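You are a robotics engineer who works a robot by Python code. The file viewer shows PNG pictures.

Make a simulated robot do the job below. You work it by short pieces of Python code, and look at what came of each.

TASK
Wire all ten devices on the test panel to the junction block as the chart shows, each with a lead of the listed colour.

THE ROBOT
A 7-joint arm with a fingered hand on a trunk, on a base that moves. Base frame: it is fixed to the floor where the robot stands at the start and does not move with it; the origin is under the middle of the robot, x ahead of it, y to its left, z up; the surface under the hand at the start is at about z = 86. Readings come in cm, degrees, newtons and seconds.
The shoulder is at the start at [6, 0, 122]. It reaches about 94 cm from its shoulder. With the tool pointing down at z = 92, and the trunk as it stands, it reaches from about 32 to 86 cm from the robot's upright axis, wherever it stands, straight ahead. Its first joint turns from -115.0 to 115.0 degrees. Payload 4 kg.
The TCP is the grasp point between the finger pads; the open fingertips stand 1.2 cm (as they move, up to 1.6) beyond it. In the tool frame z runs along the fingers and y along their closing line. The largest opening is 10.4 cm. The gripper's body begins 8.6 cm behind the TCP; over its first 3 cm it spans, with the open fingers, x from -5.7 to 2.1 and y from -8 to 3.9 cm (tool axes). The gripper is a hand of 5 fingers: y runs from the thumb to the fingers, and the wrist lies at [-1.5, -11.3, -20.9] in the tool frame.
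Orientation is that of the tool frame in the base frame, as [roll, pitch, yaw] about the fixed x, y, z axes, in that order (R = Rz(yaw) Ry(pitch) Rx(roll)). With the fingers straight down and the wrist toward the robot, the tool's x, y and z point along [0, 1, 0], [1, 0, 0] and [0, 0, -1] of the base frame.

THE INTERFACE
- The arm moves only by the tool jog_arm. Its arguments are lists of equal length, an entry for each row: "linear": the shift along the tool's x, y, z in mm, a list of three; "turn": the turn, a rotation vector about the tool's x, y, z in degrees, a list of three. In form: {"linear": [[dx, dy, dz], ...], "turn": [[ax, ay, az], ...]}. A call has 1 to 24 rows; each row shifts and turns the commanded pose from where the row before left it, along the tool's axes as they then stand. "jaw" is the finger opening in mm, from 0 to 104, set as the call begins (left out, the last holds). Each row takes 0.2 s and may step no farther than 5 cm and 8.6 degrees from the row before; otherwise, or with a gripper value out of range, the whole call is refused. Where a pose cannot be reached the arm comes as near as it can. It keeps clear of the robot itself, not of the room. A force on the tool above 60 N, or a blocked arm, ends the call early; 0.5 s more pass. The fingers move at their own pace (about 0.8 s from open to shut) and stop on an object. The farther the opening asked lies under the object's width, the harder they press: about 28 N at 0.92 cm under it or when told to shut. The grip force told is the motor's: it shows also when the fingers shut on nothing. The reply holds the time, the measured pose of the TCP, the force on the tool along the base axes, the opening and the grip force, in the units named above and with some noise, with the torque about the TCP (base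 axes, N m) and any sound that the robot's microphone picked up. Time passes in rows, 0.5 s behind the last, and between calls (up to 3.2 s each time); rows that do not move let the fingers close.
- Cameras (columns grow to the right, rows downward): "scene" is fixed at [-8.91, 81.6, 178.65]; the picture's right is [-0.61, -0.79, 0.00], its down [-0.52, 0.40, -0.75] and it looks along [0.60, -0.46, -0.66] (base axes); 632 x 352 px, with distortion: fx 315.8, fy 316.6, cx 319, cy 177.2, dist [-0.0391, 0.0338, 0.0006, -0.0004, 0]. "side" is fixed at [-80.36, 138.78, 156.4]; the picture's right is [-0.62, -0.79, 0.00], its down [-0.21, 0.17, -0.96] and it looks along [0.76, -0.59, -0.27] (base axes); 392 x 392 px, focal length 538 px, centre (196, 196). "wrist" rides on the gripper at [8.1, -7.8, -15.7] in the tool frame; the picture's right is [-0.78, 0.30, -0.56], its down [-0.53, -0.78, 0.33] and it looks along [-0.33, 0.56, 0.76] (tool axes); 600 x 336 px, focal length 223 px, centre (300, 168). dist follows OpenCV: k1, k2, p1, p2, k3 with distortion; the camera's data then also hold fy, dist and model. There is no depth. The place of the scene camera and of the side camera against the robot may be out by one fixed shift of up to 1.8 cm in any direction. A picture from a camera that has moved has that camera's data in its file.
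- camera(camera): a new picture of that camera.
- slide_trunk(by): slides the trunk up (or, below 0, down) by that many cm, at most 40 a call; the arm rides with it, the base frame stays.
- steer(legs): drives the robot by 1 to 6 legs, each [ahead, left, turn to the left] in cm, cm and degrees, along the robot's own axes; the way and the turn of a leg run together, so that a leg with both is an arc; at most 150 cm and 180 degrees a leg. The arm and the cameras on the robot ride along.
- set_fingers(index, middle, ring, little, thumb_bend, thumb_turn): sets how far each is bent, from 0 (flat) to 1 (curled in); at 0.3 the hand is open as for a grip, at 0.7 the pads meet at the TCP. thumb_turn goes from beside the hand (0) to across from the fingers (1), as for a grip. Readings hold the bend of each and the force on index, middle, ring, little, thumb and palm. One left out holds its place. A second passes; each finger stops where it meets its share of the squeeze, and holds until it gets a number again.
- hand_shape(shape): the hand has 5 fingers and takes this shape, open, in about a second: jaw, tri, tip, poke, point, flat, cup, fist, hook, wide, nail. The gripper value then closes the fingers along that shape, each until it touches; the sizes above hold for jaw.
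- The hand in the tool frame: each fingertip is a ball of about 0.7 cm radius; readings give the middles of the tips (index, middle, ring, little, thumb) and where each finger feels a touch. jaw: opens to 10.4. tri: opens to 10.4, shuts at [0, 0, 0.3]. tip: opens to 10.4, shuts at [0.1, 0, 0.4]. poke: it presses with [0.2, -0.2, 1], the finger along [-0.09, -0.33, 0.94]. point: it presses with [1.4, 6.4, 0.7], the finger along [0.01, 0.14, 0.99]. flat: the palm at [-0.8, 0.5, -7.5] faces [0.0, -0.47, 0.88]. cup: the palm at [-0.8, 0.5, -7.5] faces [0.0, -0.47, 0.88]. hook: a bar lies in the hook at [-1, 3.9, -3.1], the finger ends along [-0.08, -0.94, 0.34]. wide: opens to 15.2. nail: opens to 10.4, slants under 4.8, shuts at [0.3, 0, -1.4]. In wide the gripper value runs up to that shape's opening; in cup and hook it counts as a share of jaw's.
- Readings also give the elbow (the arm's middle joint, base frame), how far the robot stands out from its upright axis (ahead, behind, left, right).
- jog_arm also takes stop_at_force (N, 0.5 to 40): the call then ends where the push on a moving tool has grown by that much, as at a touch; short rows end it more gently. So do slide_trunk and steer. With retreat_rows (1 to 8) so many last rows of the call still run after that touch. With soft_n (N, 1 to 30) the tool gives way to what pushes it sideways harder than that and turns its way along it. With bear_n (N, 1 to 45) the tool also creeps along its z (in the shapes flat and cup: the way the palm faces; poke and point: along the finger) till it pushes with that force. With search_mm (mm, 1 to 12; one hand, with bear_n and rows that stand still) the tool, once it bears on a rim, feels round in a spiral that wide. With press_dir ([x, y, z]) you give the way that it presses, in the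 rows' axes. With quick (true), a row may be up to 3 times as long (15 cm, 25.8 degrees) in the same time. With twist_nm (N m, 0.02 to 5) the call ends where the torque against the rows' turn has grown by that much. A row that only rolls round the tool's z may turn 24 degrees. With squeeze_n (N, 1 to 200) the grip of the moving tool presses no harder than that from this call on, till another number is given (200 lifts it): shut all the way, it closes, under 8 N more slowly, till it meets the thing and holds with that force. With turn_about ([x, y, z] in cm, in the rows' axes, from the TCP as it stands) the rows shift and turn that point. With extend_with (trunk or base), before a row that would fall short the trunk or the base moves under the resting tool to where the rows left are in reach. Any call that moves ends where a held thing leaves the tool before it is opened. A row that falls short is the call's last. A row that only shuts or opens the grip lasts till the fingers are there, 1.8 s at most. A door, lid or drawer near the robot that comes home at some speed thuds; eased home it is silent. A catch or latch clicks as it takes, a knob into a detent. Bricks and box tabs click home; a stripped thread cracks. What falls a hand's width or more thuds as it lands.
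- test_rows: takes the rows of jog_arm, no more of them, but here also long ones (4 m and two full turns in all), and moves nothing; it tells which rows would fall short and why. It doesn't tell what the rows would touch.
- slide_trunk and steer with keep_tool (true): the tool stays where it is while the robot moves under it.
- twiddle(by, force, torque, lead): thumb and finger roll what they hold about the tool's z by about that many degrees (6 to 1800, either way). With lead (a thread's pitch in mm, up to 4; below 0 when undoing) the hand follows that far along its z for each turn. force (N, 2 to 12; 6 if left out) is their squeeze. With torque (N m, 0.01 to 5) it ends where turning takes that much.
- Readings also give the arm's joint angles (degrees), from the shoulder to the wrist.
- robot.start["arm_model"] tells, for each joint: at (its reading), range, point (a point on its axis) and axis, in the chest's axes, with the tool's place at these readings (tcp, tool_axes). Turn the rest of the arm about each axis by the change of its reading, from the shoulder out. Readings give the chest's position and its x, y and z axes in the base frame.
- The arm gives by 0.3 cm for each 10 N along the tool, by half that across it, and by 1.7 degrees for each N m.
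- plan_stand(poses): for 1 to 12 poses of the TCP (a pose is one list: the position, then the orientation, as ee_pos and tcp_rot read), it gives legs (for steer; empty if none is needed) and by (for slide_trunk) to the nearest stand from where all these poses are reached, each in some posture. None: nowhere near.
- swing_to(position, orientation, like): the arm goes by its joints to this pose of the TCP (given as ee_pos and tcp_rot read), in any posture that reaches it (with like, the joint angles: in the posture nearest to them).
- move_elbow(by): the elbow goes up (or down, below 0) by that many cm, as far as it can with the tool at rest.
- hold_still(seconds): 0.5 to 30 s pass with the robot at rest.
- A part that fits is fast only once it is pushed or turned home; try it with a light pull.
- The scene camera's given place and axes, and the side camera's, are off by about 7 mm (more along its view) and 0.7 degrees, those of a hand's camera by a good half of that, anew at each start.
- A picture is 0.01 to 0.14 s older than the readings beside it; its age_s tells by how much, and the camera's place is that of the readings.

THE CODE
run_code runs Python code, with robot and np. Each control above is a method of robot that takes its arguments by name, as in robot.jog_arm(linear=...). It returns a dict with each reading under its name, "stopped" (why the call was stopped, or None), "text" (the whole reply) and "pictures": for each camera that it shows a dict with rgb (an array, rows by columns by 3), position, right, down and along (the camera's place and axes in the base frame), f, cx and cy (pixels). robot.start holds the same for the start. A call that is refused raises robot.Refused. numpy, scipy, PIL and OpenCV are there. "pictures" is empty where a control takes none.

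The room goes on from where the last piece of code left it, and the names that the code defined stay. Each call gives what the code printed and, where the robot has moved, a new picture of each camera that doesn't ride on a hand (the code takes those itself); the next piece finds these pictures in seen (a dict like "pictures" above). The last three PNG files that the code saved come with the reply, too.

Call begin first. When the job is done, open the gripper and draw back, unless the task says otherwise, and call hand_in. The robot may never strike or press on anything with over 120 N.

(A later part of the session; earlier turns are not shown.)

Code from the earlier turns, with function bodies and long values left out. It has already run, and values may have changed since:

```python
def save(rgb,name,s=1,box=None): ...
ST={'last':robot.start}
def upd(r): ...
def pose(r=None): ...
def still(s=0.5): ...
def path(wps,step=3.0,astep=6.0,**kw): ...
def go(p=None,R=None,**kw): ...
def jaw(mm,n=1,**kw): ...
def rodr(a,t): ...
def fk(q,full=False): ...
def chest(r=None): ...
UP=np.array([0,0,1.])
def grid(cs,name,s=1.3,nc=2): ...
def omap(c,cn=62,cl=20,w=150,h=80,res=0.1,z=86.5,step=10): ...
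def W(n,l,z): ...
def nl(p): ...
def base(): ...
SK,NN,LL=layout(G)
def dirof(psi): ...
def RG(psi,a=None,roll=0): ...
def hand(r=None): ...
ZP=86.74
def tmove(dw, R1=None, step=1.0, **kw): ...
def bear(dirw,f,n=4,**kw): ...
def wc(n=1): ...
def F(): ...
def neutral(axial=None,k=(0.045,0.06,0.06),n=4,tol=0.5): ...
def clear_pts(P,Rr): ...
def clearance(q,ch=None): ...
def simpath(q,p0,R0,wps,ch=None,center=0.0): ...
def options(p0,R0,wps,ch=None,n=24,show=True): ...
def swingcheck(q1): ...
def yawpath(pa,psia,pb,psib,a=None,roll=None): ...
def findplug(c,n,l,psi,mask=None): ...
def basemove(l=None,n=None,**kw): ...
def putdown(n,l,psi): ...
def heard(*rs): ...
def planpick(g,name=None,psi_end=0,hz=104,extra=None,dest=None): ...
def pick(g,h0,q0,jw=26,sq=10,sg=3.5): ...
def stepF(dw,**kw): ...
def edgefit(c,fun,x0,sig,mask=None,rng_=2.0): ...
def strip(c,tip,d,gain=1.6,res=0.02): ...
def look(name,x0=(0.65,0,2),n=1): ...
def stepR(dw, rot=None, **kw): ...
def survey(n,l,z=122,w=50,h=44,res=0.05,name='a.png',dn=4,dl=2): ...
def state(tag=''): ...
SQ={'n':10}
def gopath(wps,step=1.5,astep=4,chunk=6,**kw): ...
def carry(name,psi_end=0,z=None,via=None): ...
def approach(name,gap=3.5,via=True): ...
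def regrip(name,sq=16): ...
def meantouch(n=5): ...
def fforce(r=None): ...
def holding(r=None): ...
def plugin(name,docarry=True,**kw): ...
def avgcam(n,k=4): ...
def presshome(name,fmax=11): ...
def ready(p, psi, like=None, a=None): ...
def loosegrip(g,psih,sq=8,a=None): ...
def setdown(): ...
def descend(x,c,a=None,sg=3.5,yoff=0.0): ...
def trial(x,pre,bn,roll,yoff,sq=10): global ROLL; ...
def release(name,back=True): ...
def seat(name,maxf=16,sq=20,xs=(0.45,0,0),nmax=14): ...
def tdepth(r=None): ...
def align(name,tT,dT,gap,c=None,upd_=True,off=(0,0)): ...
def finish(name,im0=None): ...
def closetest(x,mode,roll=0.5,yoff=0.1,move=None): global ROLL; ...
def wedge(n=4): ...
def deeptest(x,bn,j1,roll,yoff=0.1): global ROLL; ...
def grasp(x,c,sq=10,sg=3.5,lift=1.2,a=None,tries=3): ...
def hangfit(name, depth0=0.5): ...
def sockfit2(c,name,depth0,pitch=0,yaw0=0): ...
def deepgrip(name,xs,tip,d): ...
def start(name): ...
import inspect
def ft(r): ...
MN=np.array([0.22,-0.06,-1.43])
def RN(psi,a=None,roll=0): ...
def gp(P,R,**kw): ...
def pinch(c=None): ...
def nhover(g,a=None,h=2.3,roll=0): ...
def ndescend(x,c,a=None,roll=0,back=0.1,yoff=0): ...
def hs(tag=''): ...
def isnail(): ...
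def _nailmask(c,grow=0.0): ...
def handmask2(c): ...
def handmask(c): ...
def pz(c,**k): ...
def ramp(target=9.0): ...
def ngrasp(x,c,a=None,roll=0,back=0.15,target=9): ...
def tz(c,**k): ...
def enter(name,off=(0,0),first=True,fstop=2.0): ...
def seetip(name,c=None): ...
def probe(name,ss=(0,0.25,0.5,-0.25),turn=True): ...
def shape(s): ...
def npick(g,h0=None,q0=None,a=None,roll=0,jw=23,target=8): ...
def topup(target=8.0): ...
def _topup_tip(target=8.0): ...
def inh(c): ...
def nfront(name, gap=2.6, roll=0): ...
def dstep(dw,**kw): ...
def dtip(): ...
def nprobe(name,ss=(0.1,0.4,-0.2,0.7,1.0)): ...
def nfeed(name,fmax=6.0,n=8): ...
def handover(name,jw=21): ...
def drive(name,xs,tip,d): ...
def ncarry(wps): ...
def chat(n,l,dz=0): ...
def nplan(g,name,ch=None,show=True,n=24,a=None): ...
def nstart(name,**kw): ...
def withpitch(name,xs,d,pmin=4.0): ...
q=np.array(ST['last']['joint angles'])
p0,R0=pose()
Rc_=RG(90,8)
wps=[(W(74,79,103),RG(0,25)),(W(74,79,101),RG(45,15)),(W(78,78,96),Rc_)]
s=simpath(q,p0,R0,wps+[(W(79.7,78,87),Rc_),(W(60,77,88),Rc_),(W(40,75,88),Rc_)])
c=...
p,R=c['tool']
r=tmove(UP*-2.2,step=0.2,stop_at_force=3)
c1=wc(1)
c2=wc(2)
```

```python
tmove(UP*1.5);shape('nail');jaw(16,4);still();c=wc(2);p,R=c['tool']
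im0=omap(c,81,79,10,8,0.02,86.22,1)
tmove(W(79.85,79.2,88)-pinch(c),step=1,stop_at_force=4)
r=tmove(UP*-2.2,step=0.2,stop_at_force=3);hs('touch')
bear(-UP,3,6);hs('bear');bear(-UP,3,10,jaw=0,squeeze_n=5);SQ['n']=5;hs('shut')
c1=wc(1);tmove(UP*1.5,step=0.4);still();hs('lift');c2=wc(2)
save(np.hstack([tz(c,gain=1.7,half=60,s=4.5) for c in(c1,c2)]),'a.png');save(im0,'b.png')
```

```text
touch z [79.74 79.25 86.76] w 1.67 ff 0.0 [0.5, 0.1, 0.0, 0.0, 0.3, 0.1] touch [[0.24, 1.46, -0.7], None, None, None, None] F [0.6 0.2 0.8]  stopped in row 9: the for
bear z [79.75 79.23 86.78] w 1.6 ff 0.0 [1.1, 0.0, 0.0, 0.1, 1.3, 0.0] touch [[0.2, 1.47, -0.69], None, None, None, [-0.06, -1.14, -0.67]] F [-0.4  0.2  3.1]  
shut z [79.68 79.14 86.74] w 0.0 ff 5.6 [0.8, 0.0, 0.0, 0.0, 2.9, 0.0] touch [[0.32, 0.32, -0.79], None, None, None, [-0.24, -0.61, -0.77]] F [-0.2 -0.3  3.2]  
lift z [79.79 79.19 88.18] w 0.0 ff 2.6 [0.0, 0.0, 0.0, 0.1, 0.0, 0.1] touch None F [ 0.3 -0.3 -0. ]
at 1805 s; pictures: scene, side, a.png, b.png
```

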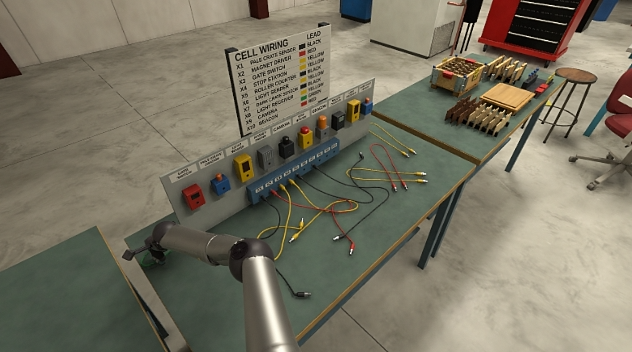

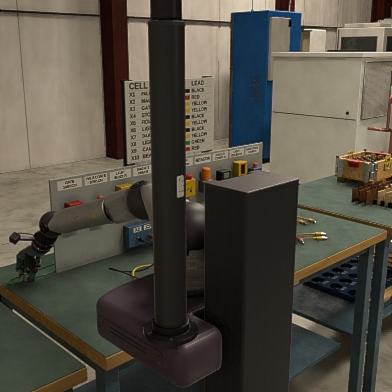

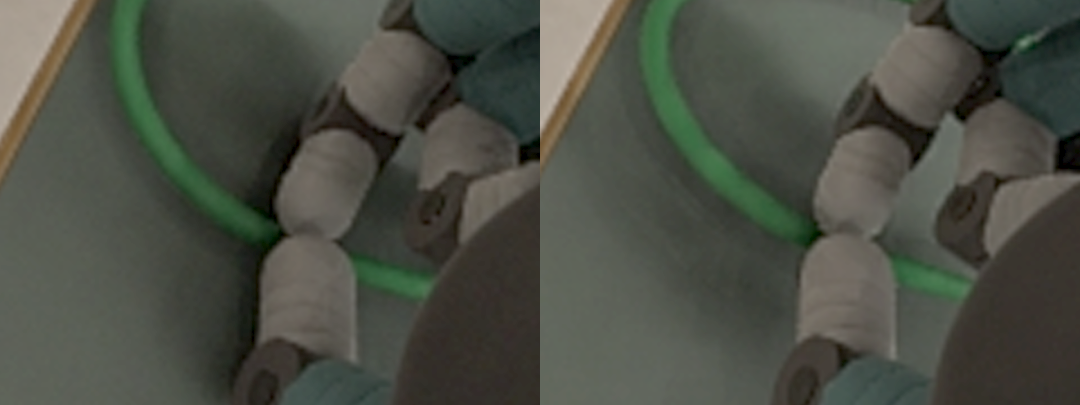

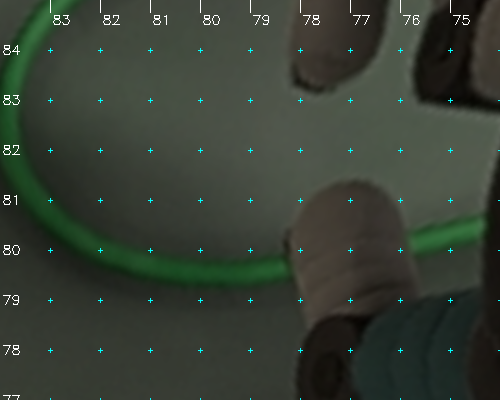

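```python
ims=[]
for k in range(3):
    r=tmove(-NN*4-LL*0.6,step=0.6,stop_at_force=6);still();hs(str(k));c=wc(1);ims.append(c['rgb'])
grid(ims,'a.png',0.85,3)
```

```text
0 z [75.83 78.53 88.05] w 0.0 ff 3.3 [0.1, 0.0, 0.0, 0.0, 0.0, 0.0] touch None F [ 0.2 -0.2 -0.7]  
1 z [71.75 77.93 88.32] w 0.0 ff 2.2 [0.1, 0.0, 0.0, 0.0, 0.1, 0.0] touch None F [ 0.4 -0.5  0. ]  
2 z [67.96 77.47 88.07] w 0.0 ff 2.9 [0.1, 0.1, 0.1, 0.0, 0.0, 0.1] touch None F [0.4 0.  0.1]
at 1813 s; pictures: scene, side, a.png
```

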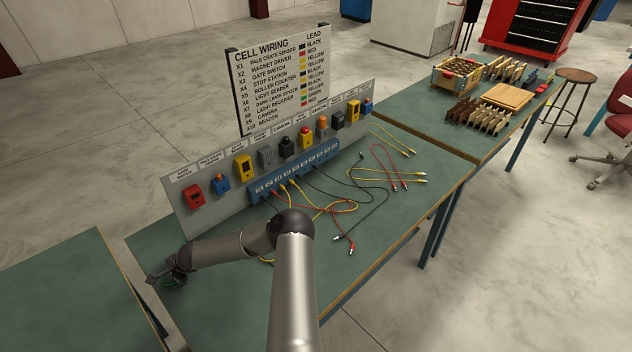

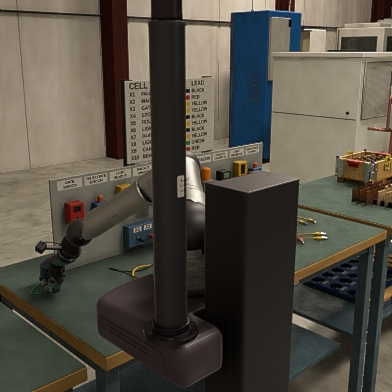

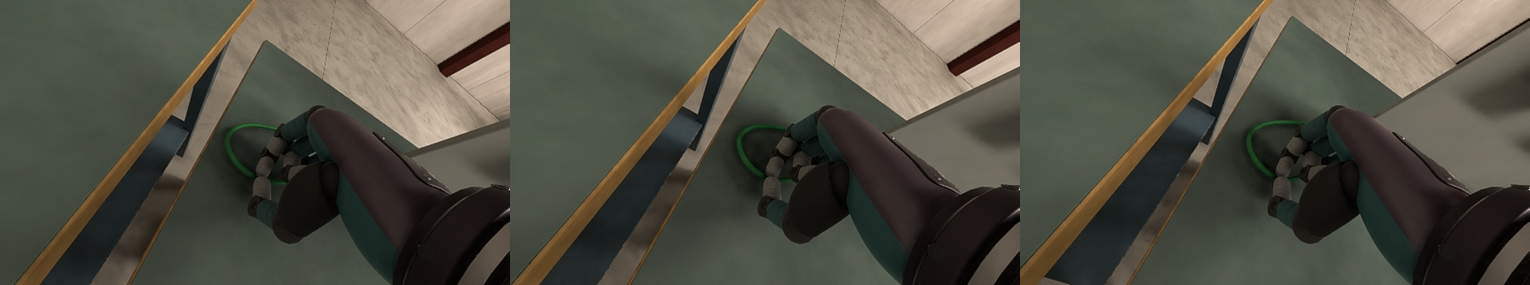

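```python
ims=[]
for k in range(4):
    r=tmove(-NN*6.5-LL*0.5+UP*0.4,step=0.7,stop_at_force=5);still();hs(str(k));state();c=wc(1);ims.append(c['rgb'])
    if r['stopped'] or np.linalg.norm(F())>2.5: break
grid(ims,'a.png',1,2)
```

```text
0 z [61.34 76.81 88.46] w 0.0 ff 2.9 [0.0, 0.1, 0.1, 0.0, 0.0, 0.0] touch None F [ 0.3 -0.1 -0. ]  
 tcp [61.4  76.8  87.01] q [  48.   80.   54.   94.   58.  -26. -105.] clear 24.2 2.7 w 0.0 ff 2.9 [0.0, 0.1, 0.1, 0.0, 0.0, 0.0]  
1 z [56.   76.52 88.65] w 0.0 ff 4.7 [0.1, 0.1, 0.1, 0.1, 0.0, 0.0] touch None F [-0.1  0.3 -0.1]  
 tcp [56.05 76.51 87.2 ] q [ 56.  81.  57. 104.  48. -30. -99.] clear 24.3 3.1 w 0.0 ff 4.7 [0.1, 0.1, 0.1, 0.1, 0.0, 0.0]
at 1821 s; pictures: scene, side, a.png
```

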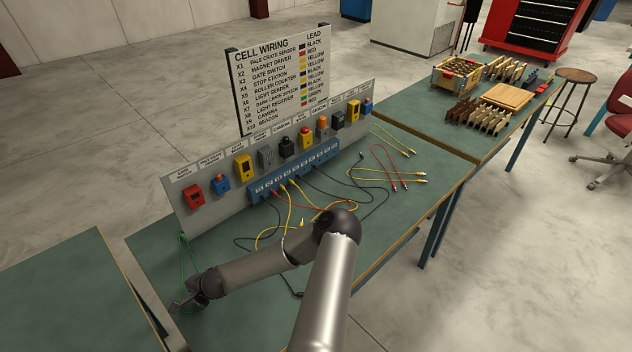

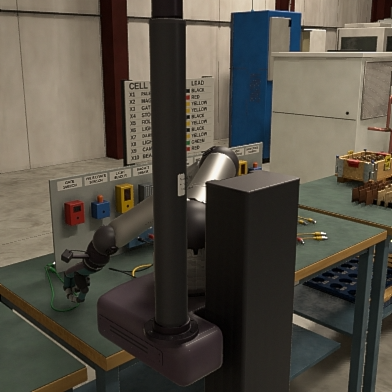

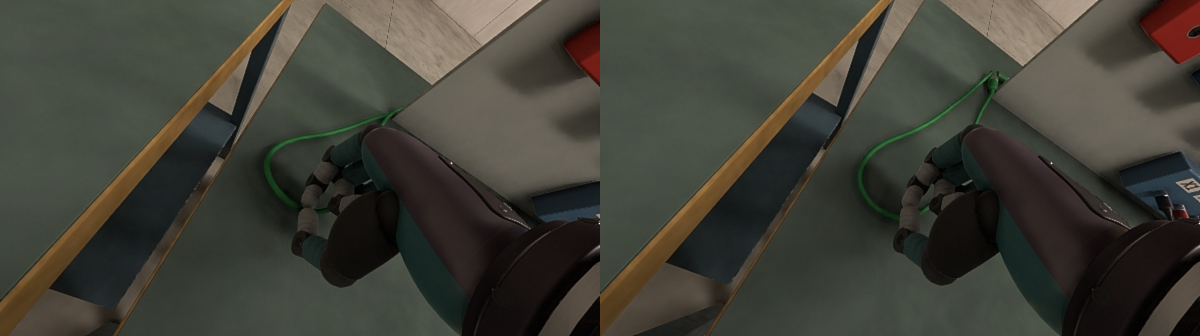

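```python
ims=[]
for k in range(4):
    r=tmove(-NN*4+LL*0.2,step=0.5,stop_at_force=4);still();hs(str(k));state();c=wc(1);ims.append(c['rgb']);print(r['stopped'])
    if np.linalg.norm(F())>2.5: break
grid(ims,'a.png',1,2)
```

```text
0 z [52.16 76.73 88.87] w 0.0 ff 5.2 [0.0, 0.0, 0.2, 0.0, 0.1, 0.0] touch None F [ 0.3 -0.1 -0.2]  
 tcp [52.21 76.72 87.42] q [ 60.  82.  58. 112.  42. -34. -96.] clear 24.0 3.2 w 0.0 ff 5.2 [0.0, 0.0, 0.2, 0.0, 0.1, 0.0]  
None
1 z [48.16 77.24 88.79] w 0.0 ff 4.8 [0.0, 0.0, 0.1, 0.1, 0.0, 0.0] touch None F [-0.3 -0.2 -0. ]  
 tcp [48.22 77.23 87.34] q [ 65.  83.  58. 118.  36. -37. -93.] clear 23.8 3.2 w 0.0 ff 4.8 [0.0, 0.0, 0.1, 0.1, 0.0, 0.0]  
None
2 z [44.18 77.37 88.83] w 0.0 ff 5.1 [0.0, 0.1, 0.0, 0.1, 0.0, 0.1] touch None F [ 0.2  0.1 -0. ]  
 tcp [44.24 77.36 87.38] q [ 70.  84.  57. 125.  31. -41. -91.] clear 23.6 3.2 w 0.0 ff 5.1 [0.0, 0.1, 0.0, 0.1, 0.0, 0.1]  
None
3 z [40.13 77.48 88.87] w 0.0 ff 4.6 [0.0, 0.0, 0.1, 0.0, 0.0, 0.0] touch None F [ 0.1  0.2 -0.5]  
 tcp [40.19 77.47 87.42] q [ 75.  85.  55. 132.  26. -43. -89.] clear 23.9 3.2 w 0.0 ff 4.6 [0.0, 0.0, 0.1, 0.0, 0.0, 0.0]  
None
at 1835 s; pictures: scene, side, a.png
```

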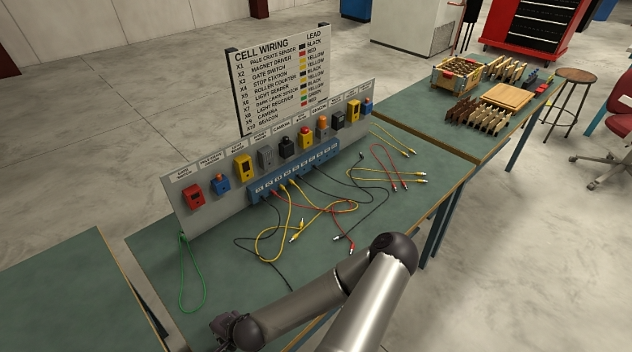

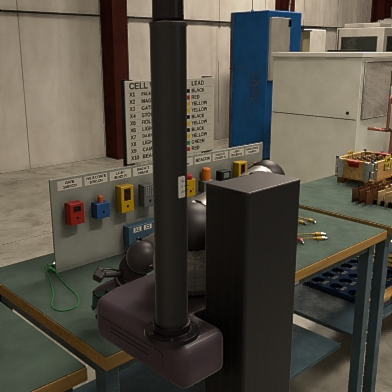

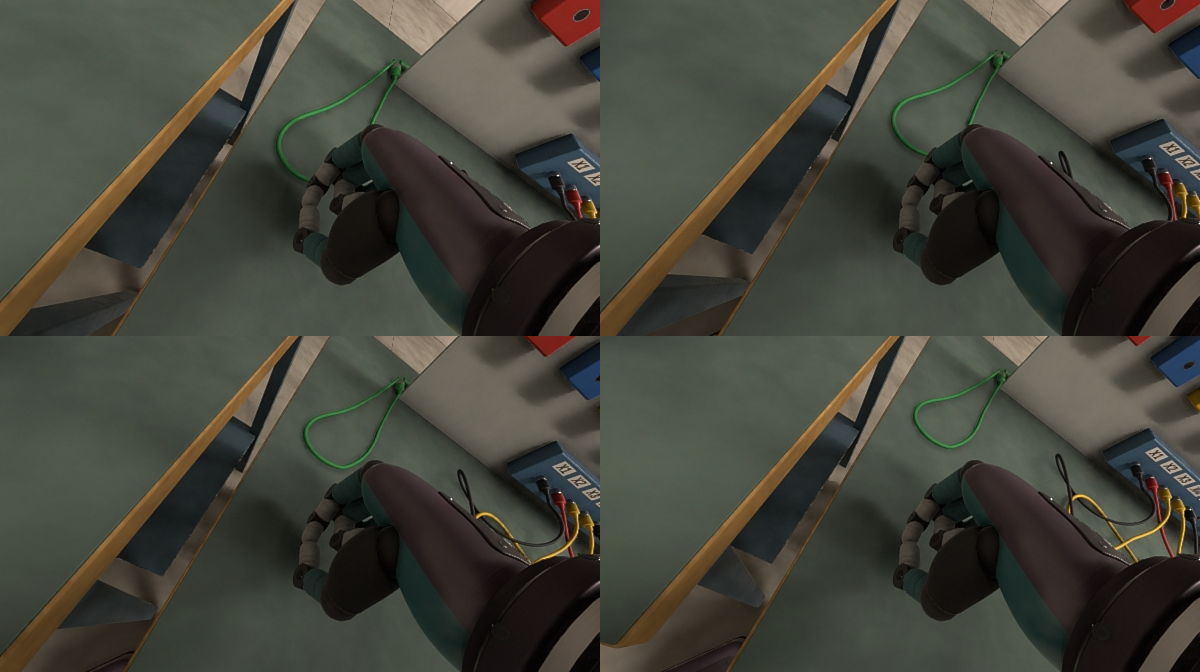

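```python
jaw(16,2);tmove(UP*10,step=2)
path([(W(58,79,99),RG(50,20)),(W(72,79,98),RG(0,30))],step=2);still();state();c=wc(3)
save(c['rgb'],'b.png',1.7);save(omap(c,74,73,28,40,0.04,86.4,2),'a.png')
```

```text
tcp [71.99 78.94 98.06] q [ 24.  87.  75.  72.  53. -90. -28.] clear 26.1 11.4 w 1.64 ff 0.1 [0.0, 0.0, 0.0, 0.1, 0.0, 0.1]
at 1842 s; pictures: scene, side, b.png, a.png
```

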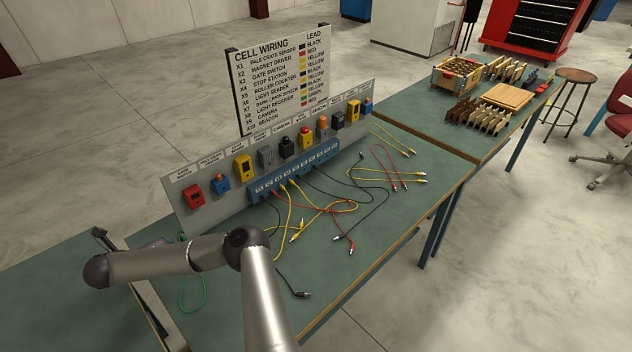

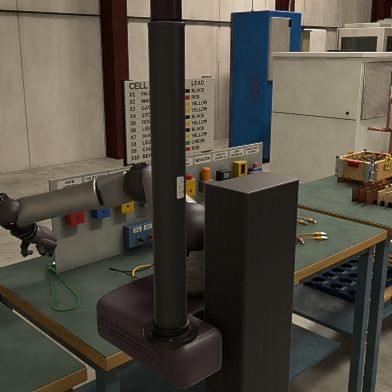

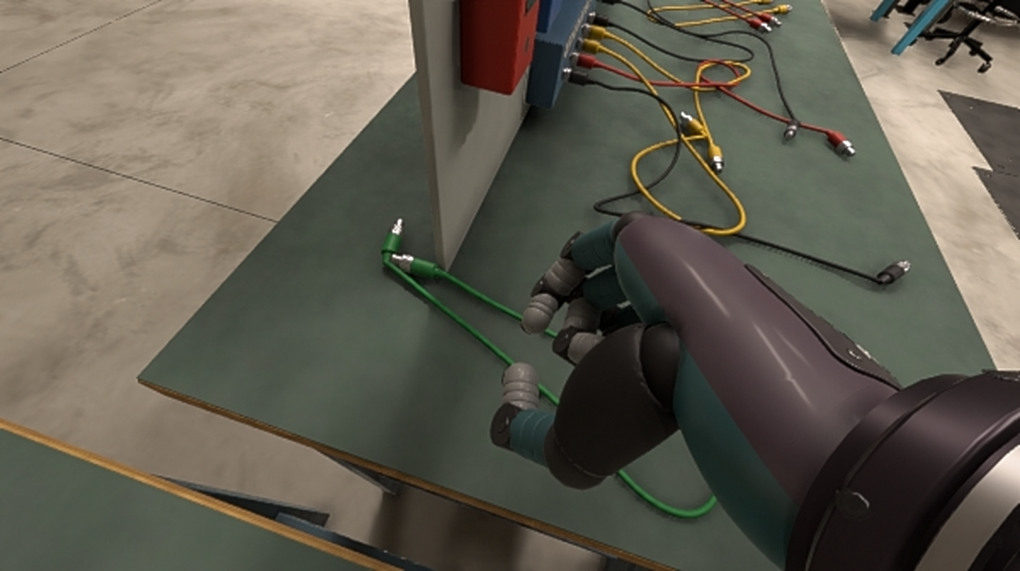

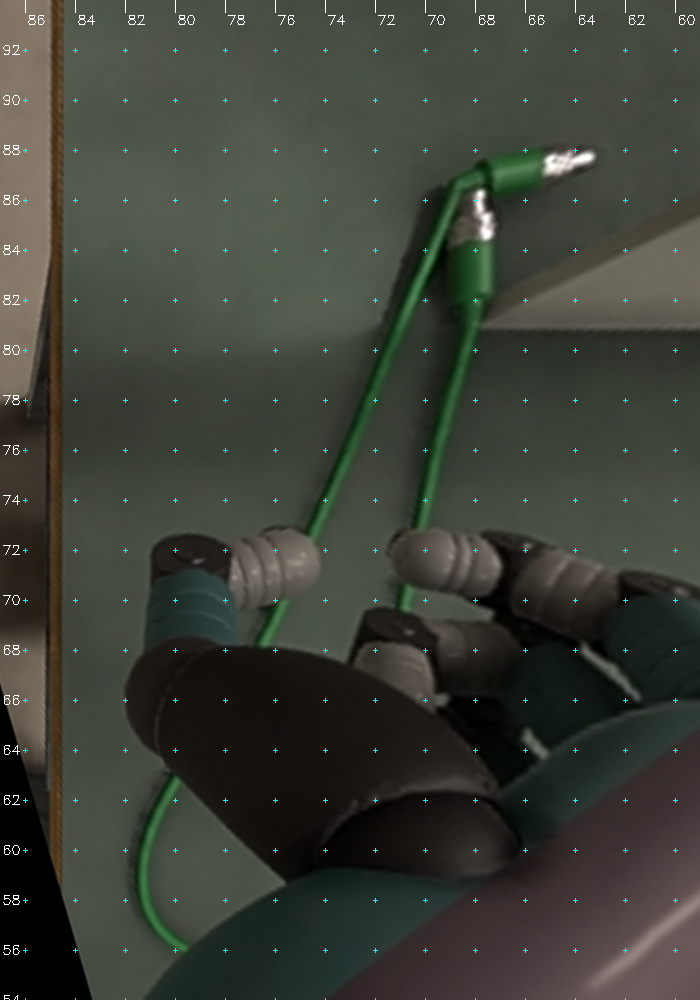

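```python
def cordgrip(n,l,psi,a=20,c=None):
    R=RN(psi,a);gp(W(n,l,89.5),R,step=1.5,stop_at_force=4);jaw(16,2);still();c=wc(1)
    tmove(W(n,l,87.8)-pinch(c),step=1,stop_at_force=4)
    r=tmove(UP*-2.0,step=0.2,stop_at_force=3);bear(-UP,3,6);hs('bear')
    bear(-UP,3,10,jaw=0,squeeze_n=5);SQ['n']=5;c1=wc(1);tmove(UP*1.5,step=0.4);still();c2=wc(1)
    return [tz(c,gain=1.7,half=60,s=3.5) for c in(c1,c2)]
ims=cordgrip(72.5,70.2,-10)
r=tmove(LL*6+NN*0.5+UP*0.5,step=0.5,stop_at_force=4);still();hs();print(r['stopped']);c=wc(1)
save(np.hstack(ims),'a.png');save(c['rgb'],'b.png',1.5)
```

```text
bear z [72.47 70.08 86.66] w 1.61 ff 0.1 [1.4, 0.1, 0.0, 0.1, 0.4, 0.0] touch [[-0.27, 1.83, -0.79], None, None, None, [-0.11, -1.91, -0.67]] F [0.4 0.1 2.7]  
 z [72.98 76.03 88.58] w 0.0 ff 2.5 [0.0, 0.0, 0.0, 0.1, 0.0, 0.1] touch None F [ 0.2 -0.2 -0.1]  
None
at 1861 s; pictures: scene, side, a.png, b.png
```

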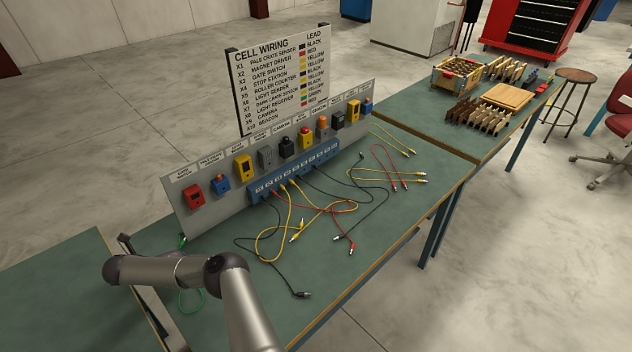

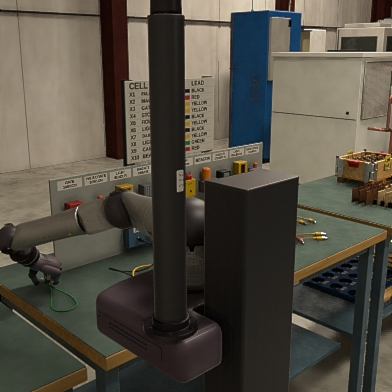

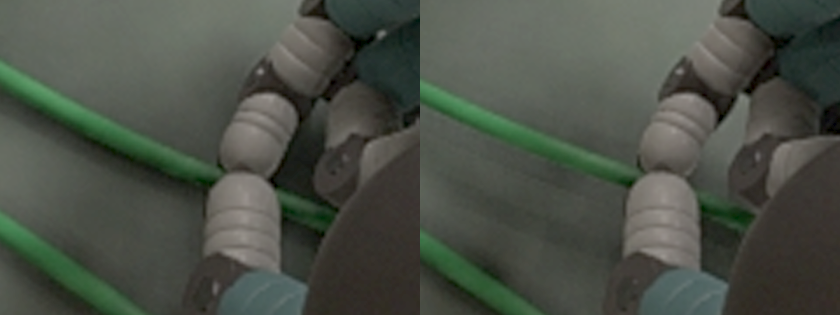

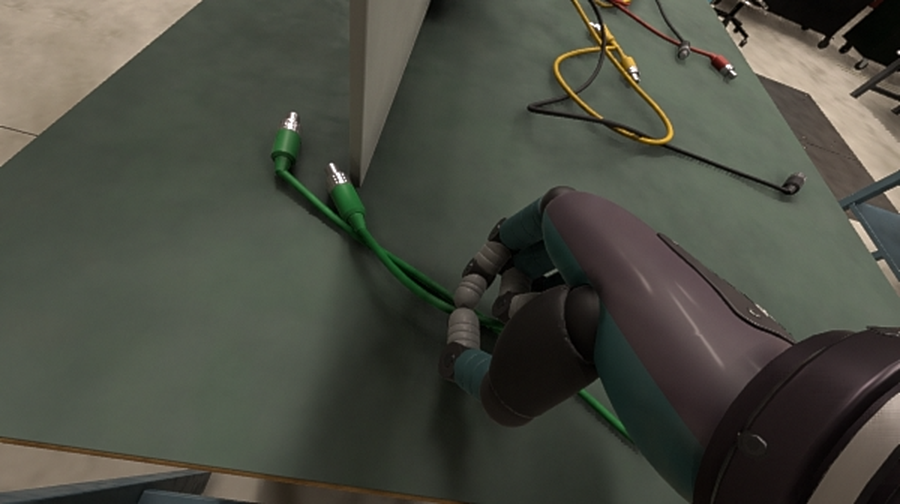

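```python
r=tmove(-NN*9+LL*0.5,step=0.6,stop_at_force=4);print(r['stopped'])
r=tmove(-NN*9-LL*5,step=0.6,stop_at_force=4);print(r['stopped']);still();c0=wc(1)
tmove(UP*-1.5,step=0.3,stop_at_force=2);jaw(18,3);tmove(UP*8,step=1.5)
go(W(64,80,100),RG(0,30),step=2);still();c=wc(2);state()
save(c['rgb'],'b.png',1.5);save(omap(c,66,72,30,52,0.05,86.4,2),'a.png')
```

```text
None
None
 tcp [ 64.04  79.77 100.05] q [ 31.  86.  75.  91.  53. -97. -18.] clear 29.6 14.8 w 1.78 ff 0.0 [0.1, 0.0, 0.0, 0.1, 0.1, 0.0]
at 1878 s; pictures: scene, side, b.png, a.png
```

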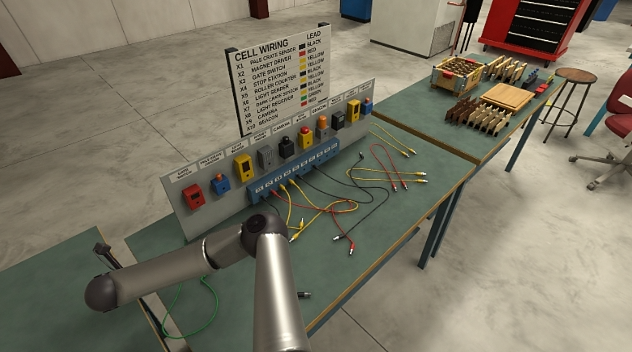

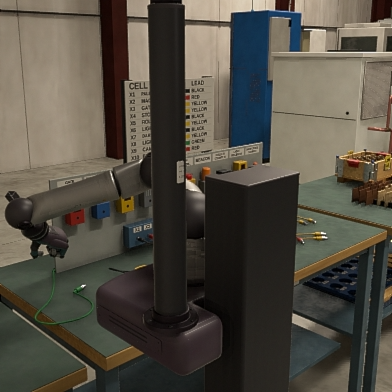

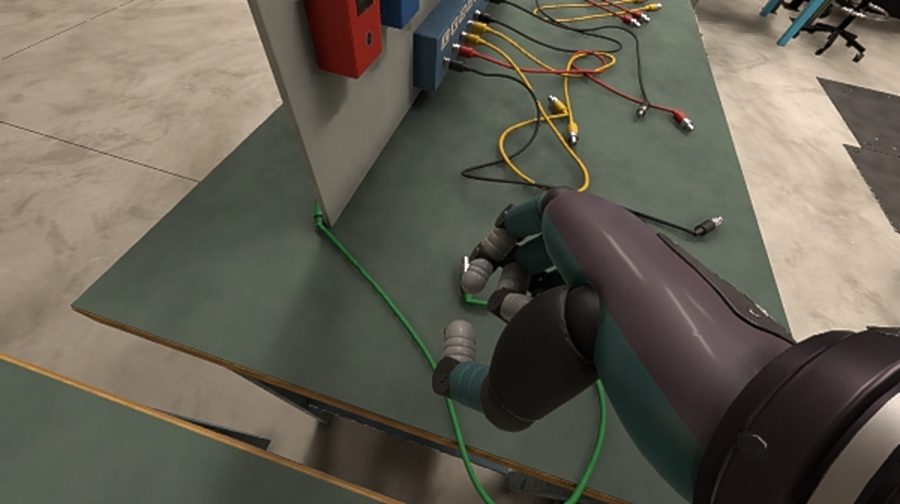

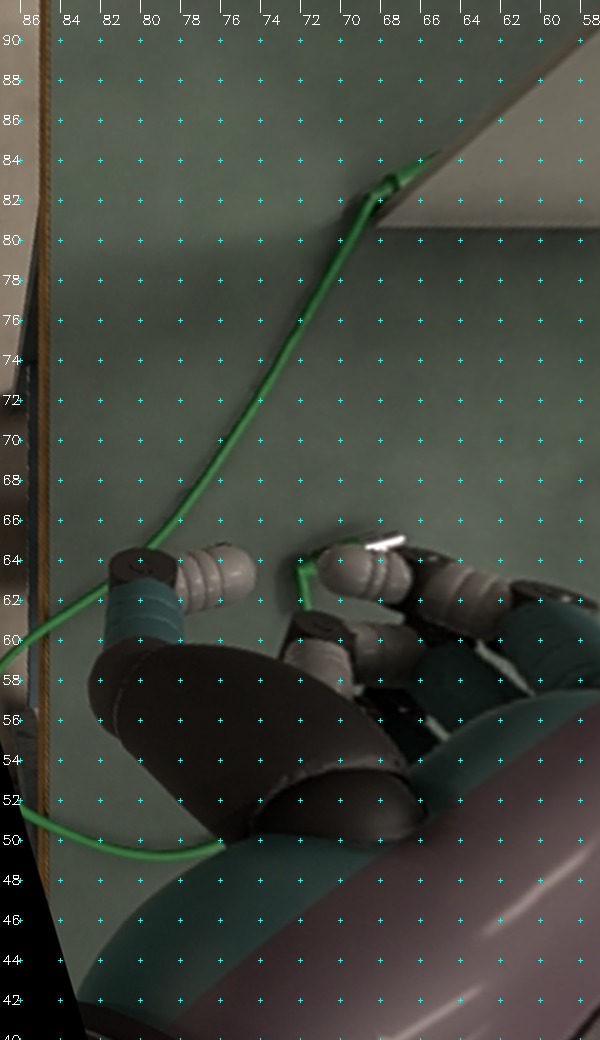

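```python
ims=cordgrip(77,71.3,-28)
r=tmove(LL*7.0+NN*2.0,step=0.5,stop_at_force=4);still();hs();print(r['stopped']);c1=wc(1)
r=tmove(LL*1.0-NN*6.0,step=0.5,stop_at_force=4);still();hs();print(r['stopped']);c2=wc(1)
save(np.hstack(ims),'a.png');grid([c1['rgb'],c2['rgb']],'b.png',1.2,2)
```

```text
bear z [75.5  72.13 88.14] w 1.65 ff 0.0 [0.0, 0.1, 0.1, 0.0, 0.0, 0.0] touch None F [-0.1  0.2  0. ]  
 z [75.77 73.38 89.11] w 0.03 ff 5.5 [0.0, 0.1, 0.0, 0.0, 0.1, 0.0] touch None F [-0.2 -0.1  0.2]  
None
 z [69.67 74.41 89.25] w 0.03 ff 5.3 [0.0, 0.1, 0.0, 0.1, 0.0, 0.0] touch None F [-0.1  0.2 -0.1]  
None
at 1902 s; pictures: scene, side, a.png, b.png
```

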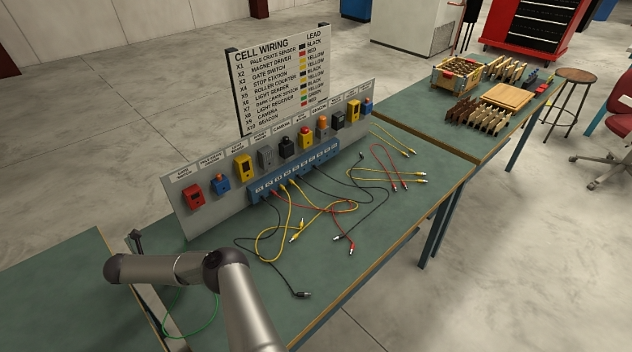

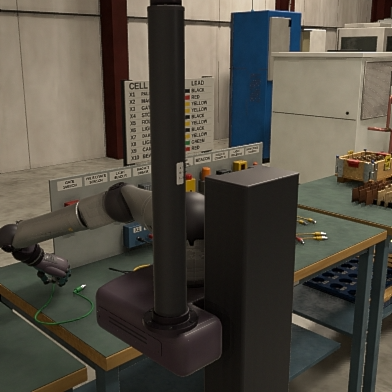

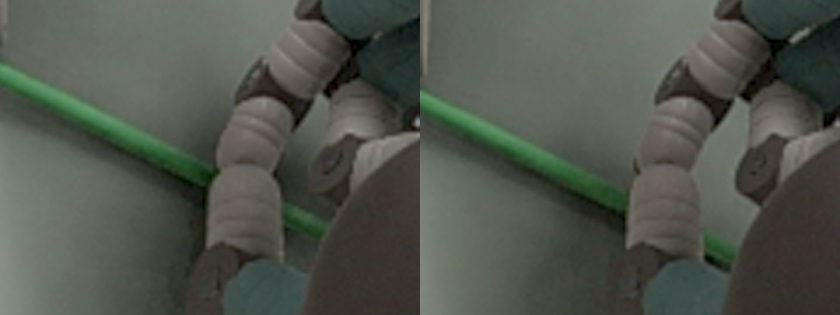

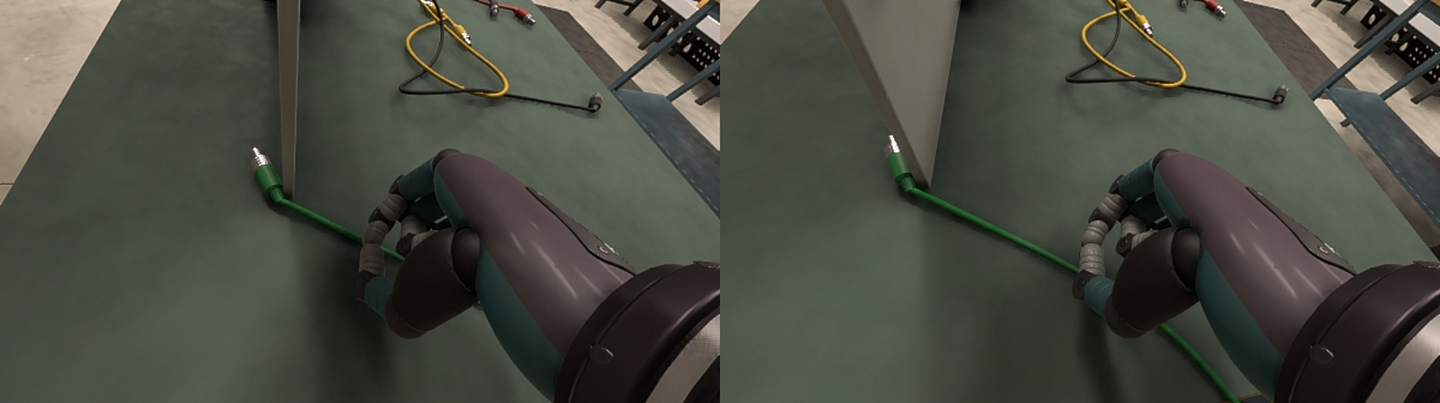

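```python
state();print(base());jaw(16,2)
ims=cordgrip(74.2,73.1,-12,a=26);state()
c=wc(1);save(np.hstack(ims),'a.png')
r=tmove(LL*6.5+NN*2.5,step=0.5,stop_at_force=4);still();hs();print(r['stopped']);c1=wc(1)
save(c1['rgb'],'b.png',1.5)
```

```text
tcp [69.94 74.23 87.84] q [ 15.  98.  70.  47.  64. -93. -20.] clear 20.2 3.2 w 0.03 ff 5.3 [0.0, 0.1, 0.0, 0.1, 0.0, 0.0]  
[ -0.94  79.94   0.16 123.83]
bear z [74.15 73.05 86.77] w 1.64 ff 0.2 [1.3, 0.0, 0.0, 0.0, 3.1, 0.0] touch [[-0.3, 1.86, -0.74], None, None, None, [-0.24, -1.84, -0.76]] F [ 0.3 -0.1  3.3]  
 tcp [74.54 72.89 86.71] q [ 16.  99.  67.  45.  57. -81. -28.] clear 18.8 1.8 w 0.0 ff 3.3 [0.0, 0.0, 0.0, 0.1, 0.1, 0.0]  
 z [76.58 79.62 88.18] w 0.0 ff 3.1 [0.0, 0.0, 0.0, 0.1, 0.0, 0.0] touch None F [ 0.5 -0.1  0.2]  
None
at 1920 s; pictures: scene, side, a.png, b.png
```

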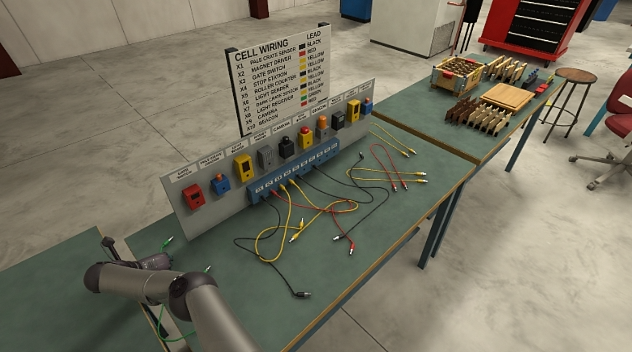

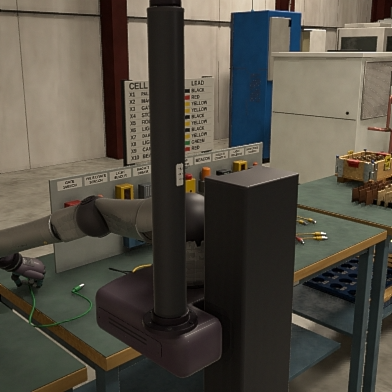

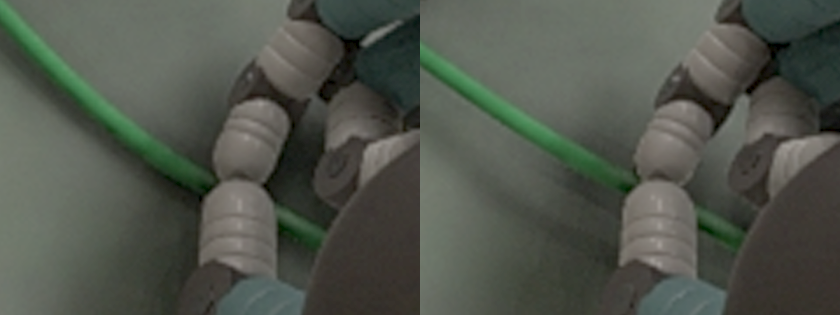

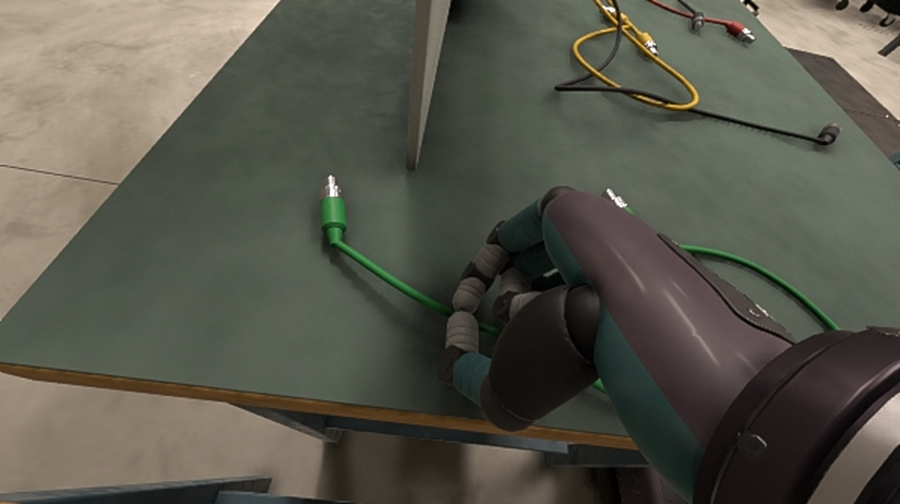

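```python
r=tmove(-NN*8+LL*0.5,step=0.5,stop_at_force=4);print(r['stopped'])
r=tmove(-NN*6-LL*3,step=0.5,stop_at_force=4);print(r['stopped'])
tmove(UP*-1.2,step=0.3,stop_at_force=2);jaw(18,3);tmove(UP*12,step=1.5);state()
r=upd(robot.move_elbow(by=12));state()
c=survey(52,70,z=122,w=44,h=50,res=0.055,dn=8,dl=3);save(c['rgb'],'b.png',1.5)
```

```text
None
None
 tcp [62.95 76.66 97.4 ] q [ 29.  84.  71.  85.  63. -99. -12.] clear 28.6 12.7 w 1.77 ff 0.0 [0.0, 0.0, 0.0, 0.1, 0.0, 0.1]  
 tcp [63.   76.78 97.49] q [ 14.  64.  39.  85.  90. -75.  -7.] clear 32.0 12.6 w 1.77 ff 0.1 [0.1, 0.0, 0.0, 0.0, 0.1, 0.1]  
survey tcp [ 58.1   66.25 103.05] q [ 56.  52.  56. 100. 106. -43. -41.] clear 39.5 16.4 w 1.77 ff 0.1 [0.0, 0.1, 0.1, 0.0, 0.1, 0.0]
at 1937 s; pictures: scene, side, a.png, b.png
```

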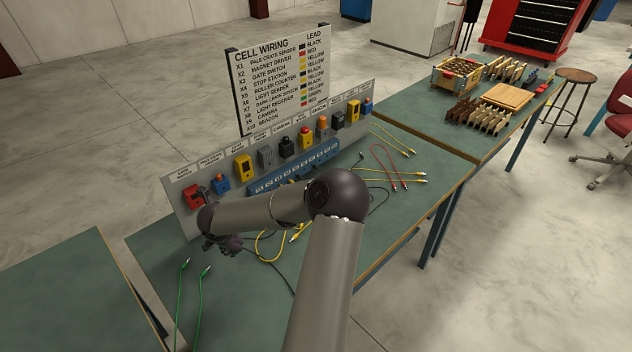

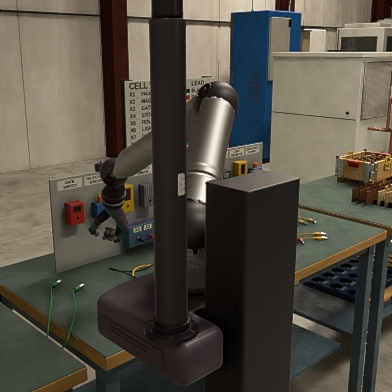

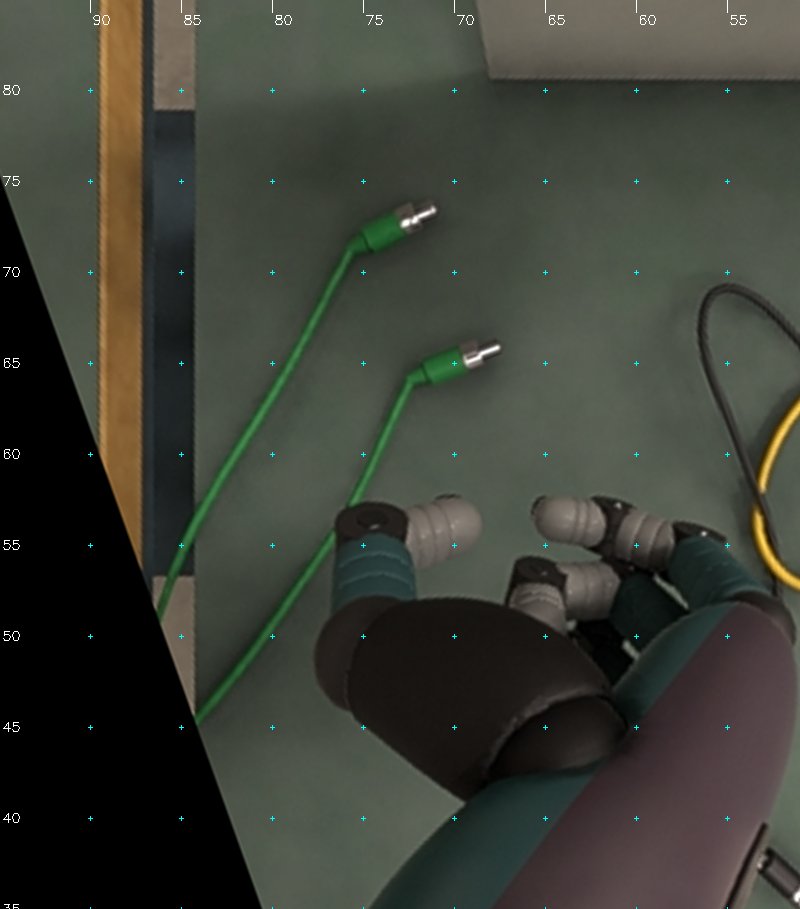

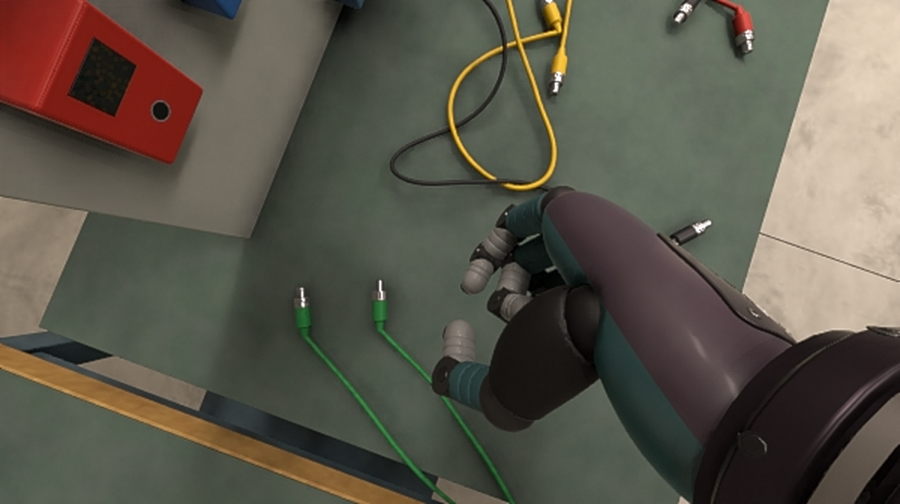

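```python
x1,f=findplug(c,65,70.4,-72);print(x1,f)
g=tuple(x1);Q=lambda P,ps:(W(*P)-RN(ps)@MN,RN(ps))
wps=[Q((g[0],g[1],95),g[2]),Q((g[0],g[1],ZP),g[2]),Q((62,68,100),g[2]),Q((55,66,125),-40),Q((52,66,160),-20)]
h0=W(58,72,104)
for bn,bl,dz in((-1,80,0),(-0.5,80,-8),(-0.5,72,-8)):
    print(bn,bl,dz);op=options(h0,RG(g[2]),wps,chat(bn,bl,dz),n=20,show=False)
    for s_ in op[:2]: print('  ',s_['q0'].round(0),'->',s_['q'].round(0),{k:round(float(v),2) for k,v in s_.items() if k not in('q','q0')})
print(base())
```

```text
[ 64.81  70.56 -66.6 ] 0.17013655713891768
-1 80 0
   [ -41.   96.  -96.   65. -131.  -96.  -39.] -> [ -26.   40. -110.   32. -146. -104. -105.] {'margin': 10.72, 'err': 0.0, 'arm': 15.1, 'hand': 0.03, 'elbow': 112.14, 'trav': 175.59, 'score': 11.61}
   [  5.  62.  25.  65. 125. -99.  17.] -> [  15.   23.   36.   32.  112. -112.  -79.] {'margin': 3.0, 'err': 0.0, 'arm': 17.45, 'hand': 0.03, 'elbow': 118.23, 'trav': 183.15, 'score': 10.98}
-0.5 80 -8
   [-42.  81. -87.  66.  31.  94. 142.] -> [ 18.  34. -73.   2.  37. 115.  90.] {'margin': 0.0, 'err': 0.51, 'arm': 14.33, 'hand': 0.02, 'elbow': 110.31, 'trav': 178.99, 'score': -254.87}
   [   3.   53.   22.   66.  130. -103.   11.] -> [  -8.   45.   16.    2.   97. -115. -116.] {'margin': 0.0, 'err': 0.69, 'arm': 17.61, 'hand': 0.02, 'elbow': 118.64, 'trav': 192.82, 'score': -337.13}
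-0.5 72 -8
   [-46.  80. -84.  61.  30. 102. 150.] -> [  7.  35. -74.   2.  30. 115.  93.] {'margin': 0.0, 'err': 0.51, 'arm': 14.4, 'hand': 0.02, 'elbow': 110.51, 'trav': 177.38, 'score': -257.15}
[ -1.11  79.85   0.16 122.14]
at 1937 s; pictures: none, as the robot has not moved
```

```python
def RP(psi,pitch): return rodr(dirof(psi-90),np.radians(pitch))@RN(psi)
print(nl(RP(0,40)@np.array([0.866,0,0.5])))
QP=lambda P,ps,pt:(W(*P)-RP(ps,pt)@MN,RP(ps,pt))
hw=[QP((62,68,100),g[2],0),QP((58,66,120),-35,20),QP((56,66,143),-5,40)]
op=options(h0,RG(g[2]),wps[:2]+hw,n=20)
o=[s for s in op if s['q0'][2]>0 and s['q0'][5]<0][0]
print(npick(g,h0,o['q0']))
```

```text
[ 0.77 -0.    0.64]
Traceback (most recent call last):
  File "code50", line 27, in options
    for q,m,el,wr in iks(p0,R0,ch,n):
                     ~~~^^^^^^^^^^^^
  File "code4", line 58, in iks
    q,e,pts=ik(p,R,qq,ch,it=80,center=0.3)
            ~~^^^^^^^^^^^^^^^^^^^^^^^^^^^^
  File "code4", line 23, in ik
    pp,RR,pts,axs=fk(q,True)
                  ~~^^^^^^^^
  File "code4", line 10, in fk
    pts.append(R@QP[i]+t);axs.append(R@QA[i])
                 ~~^^^
TypeError: 'function' object is not subscriptable
at 1937 s; pictures: none, as the robot has not moved
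```

```python
am=robot.start['arm_model']
QP=np.array(am['point'],float)
cp,cR=chest();p_,R_=fk(np.array(ST['last']['joint angles']));print(cp+cR@p_-pose()[0])
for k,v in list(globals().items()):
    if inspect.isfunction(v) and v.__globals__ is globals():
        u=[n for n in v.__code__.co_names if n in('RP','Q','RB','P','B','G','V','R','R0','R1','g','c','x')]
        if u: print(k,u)
def wpP(P,ps,pt=0): return (W(*P)-RP(ps,pt)@MN,RP(ps,pt))
hw=[wpP((62,68,100),g[2],0),wpP((58,66,120),-35,20),wpP((56,66,143),-5,40)]
op=options(h0,RG(g[2]),wps[:2]+hw,n=20)
o=[s for s in op if s['q0'][2]>0 and s['q0'][5]<0][0]
if o['err']<0.05: print(npick(g,h0,o['q0']))
```

```text
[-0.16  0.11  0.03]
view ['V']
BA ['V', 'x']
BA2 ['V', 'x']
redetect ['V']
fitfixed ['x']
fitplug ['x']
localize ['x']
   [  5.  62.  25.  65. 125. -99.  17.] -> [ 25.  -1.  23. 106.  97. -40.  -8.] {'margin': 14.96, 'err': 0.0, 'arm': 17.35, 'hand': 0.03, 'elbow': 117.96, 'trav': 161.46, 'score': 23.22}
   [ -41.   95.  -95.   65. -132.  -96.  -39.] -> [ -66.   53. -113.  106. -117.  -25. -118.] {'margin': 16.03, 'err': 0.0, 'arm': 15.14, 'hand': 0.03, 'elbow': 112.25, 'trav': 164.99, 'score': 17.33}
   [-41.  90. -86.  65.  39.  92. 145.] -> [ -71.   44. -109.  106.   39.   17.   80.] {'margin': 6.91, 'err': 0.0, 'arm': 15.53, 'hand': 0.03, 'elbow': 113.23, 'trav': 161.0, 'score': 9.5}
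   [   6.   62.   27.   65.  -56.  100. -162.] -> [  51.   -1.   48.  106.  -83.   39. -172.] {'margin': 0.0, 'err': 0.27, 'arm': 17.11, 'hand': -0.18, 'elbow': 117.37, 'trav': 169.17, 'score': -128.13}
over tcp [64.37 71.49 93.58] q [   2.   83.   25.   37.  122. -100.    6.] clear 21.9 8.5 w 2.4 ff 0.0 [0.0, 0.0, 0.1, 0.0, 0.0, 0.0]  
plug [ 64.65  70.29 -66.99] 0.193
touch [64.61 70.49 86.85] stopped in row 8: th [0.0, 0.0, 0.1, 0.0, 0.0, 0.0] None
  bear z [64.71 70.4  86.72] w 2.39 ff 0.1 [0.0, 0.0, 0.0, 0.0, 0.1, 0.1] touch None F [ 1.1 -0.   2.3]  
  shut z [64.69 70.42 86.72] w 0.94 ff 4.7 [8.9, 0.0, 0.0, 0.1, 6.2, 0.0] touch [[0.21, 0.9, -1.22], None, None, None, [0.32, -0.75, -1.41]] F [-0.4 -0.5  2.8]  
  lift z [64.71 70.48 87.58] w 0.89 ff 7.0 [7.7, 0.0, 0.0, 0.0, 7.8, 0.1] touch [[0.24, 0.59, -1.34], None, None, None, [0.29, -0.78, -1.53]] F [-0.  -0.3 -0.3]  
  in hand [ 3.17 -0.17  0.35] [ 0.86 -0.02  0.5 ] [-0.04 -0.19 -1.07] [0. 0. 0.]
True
at 1957 s; pictures: scene, side, a.png
```

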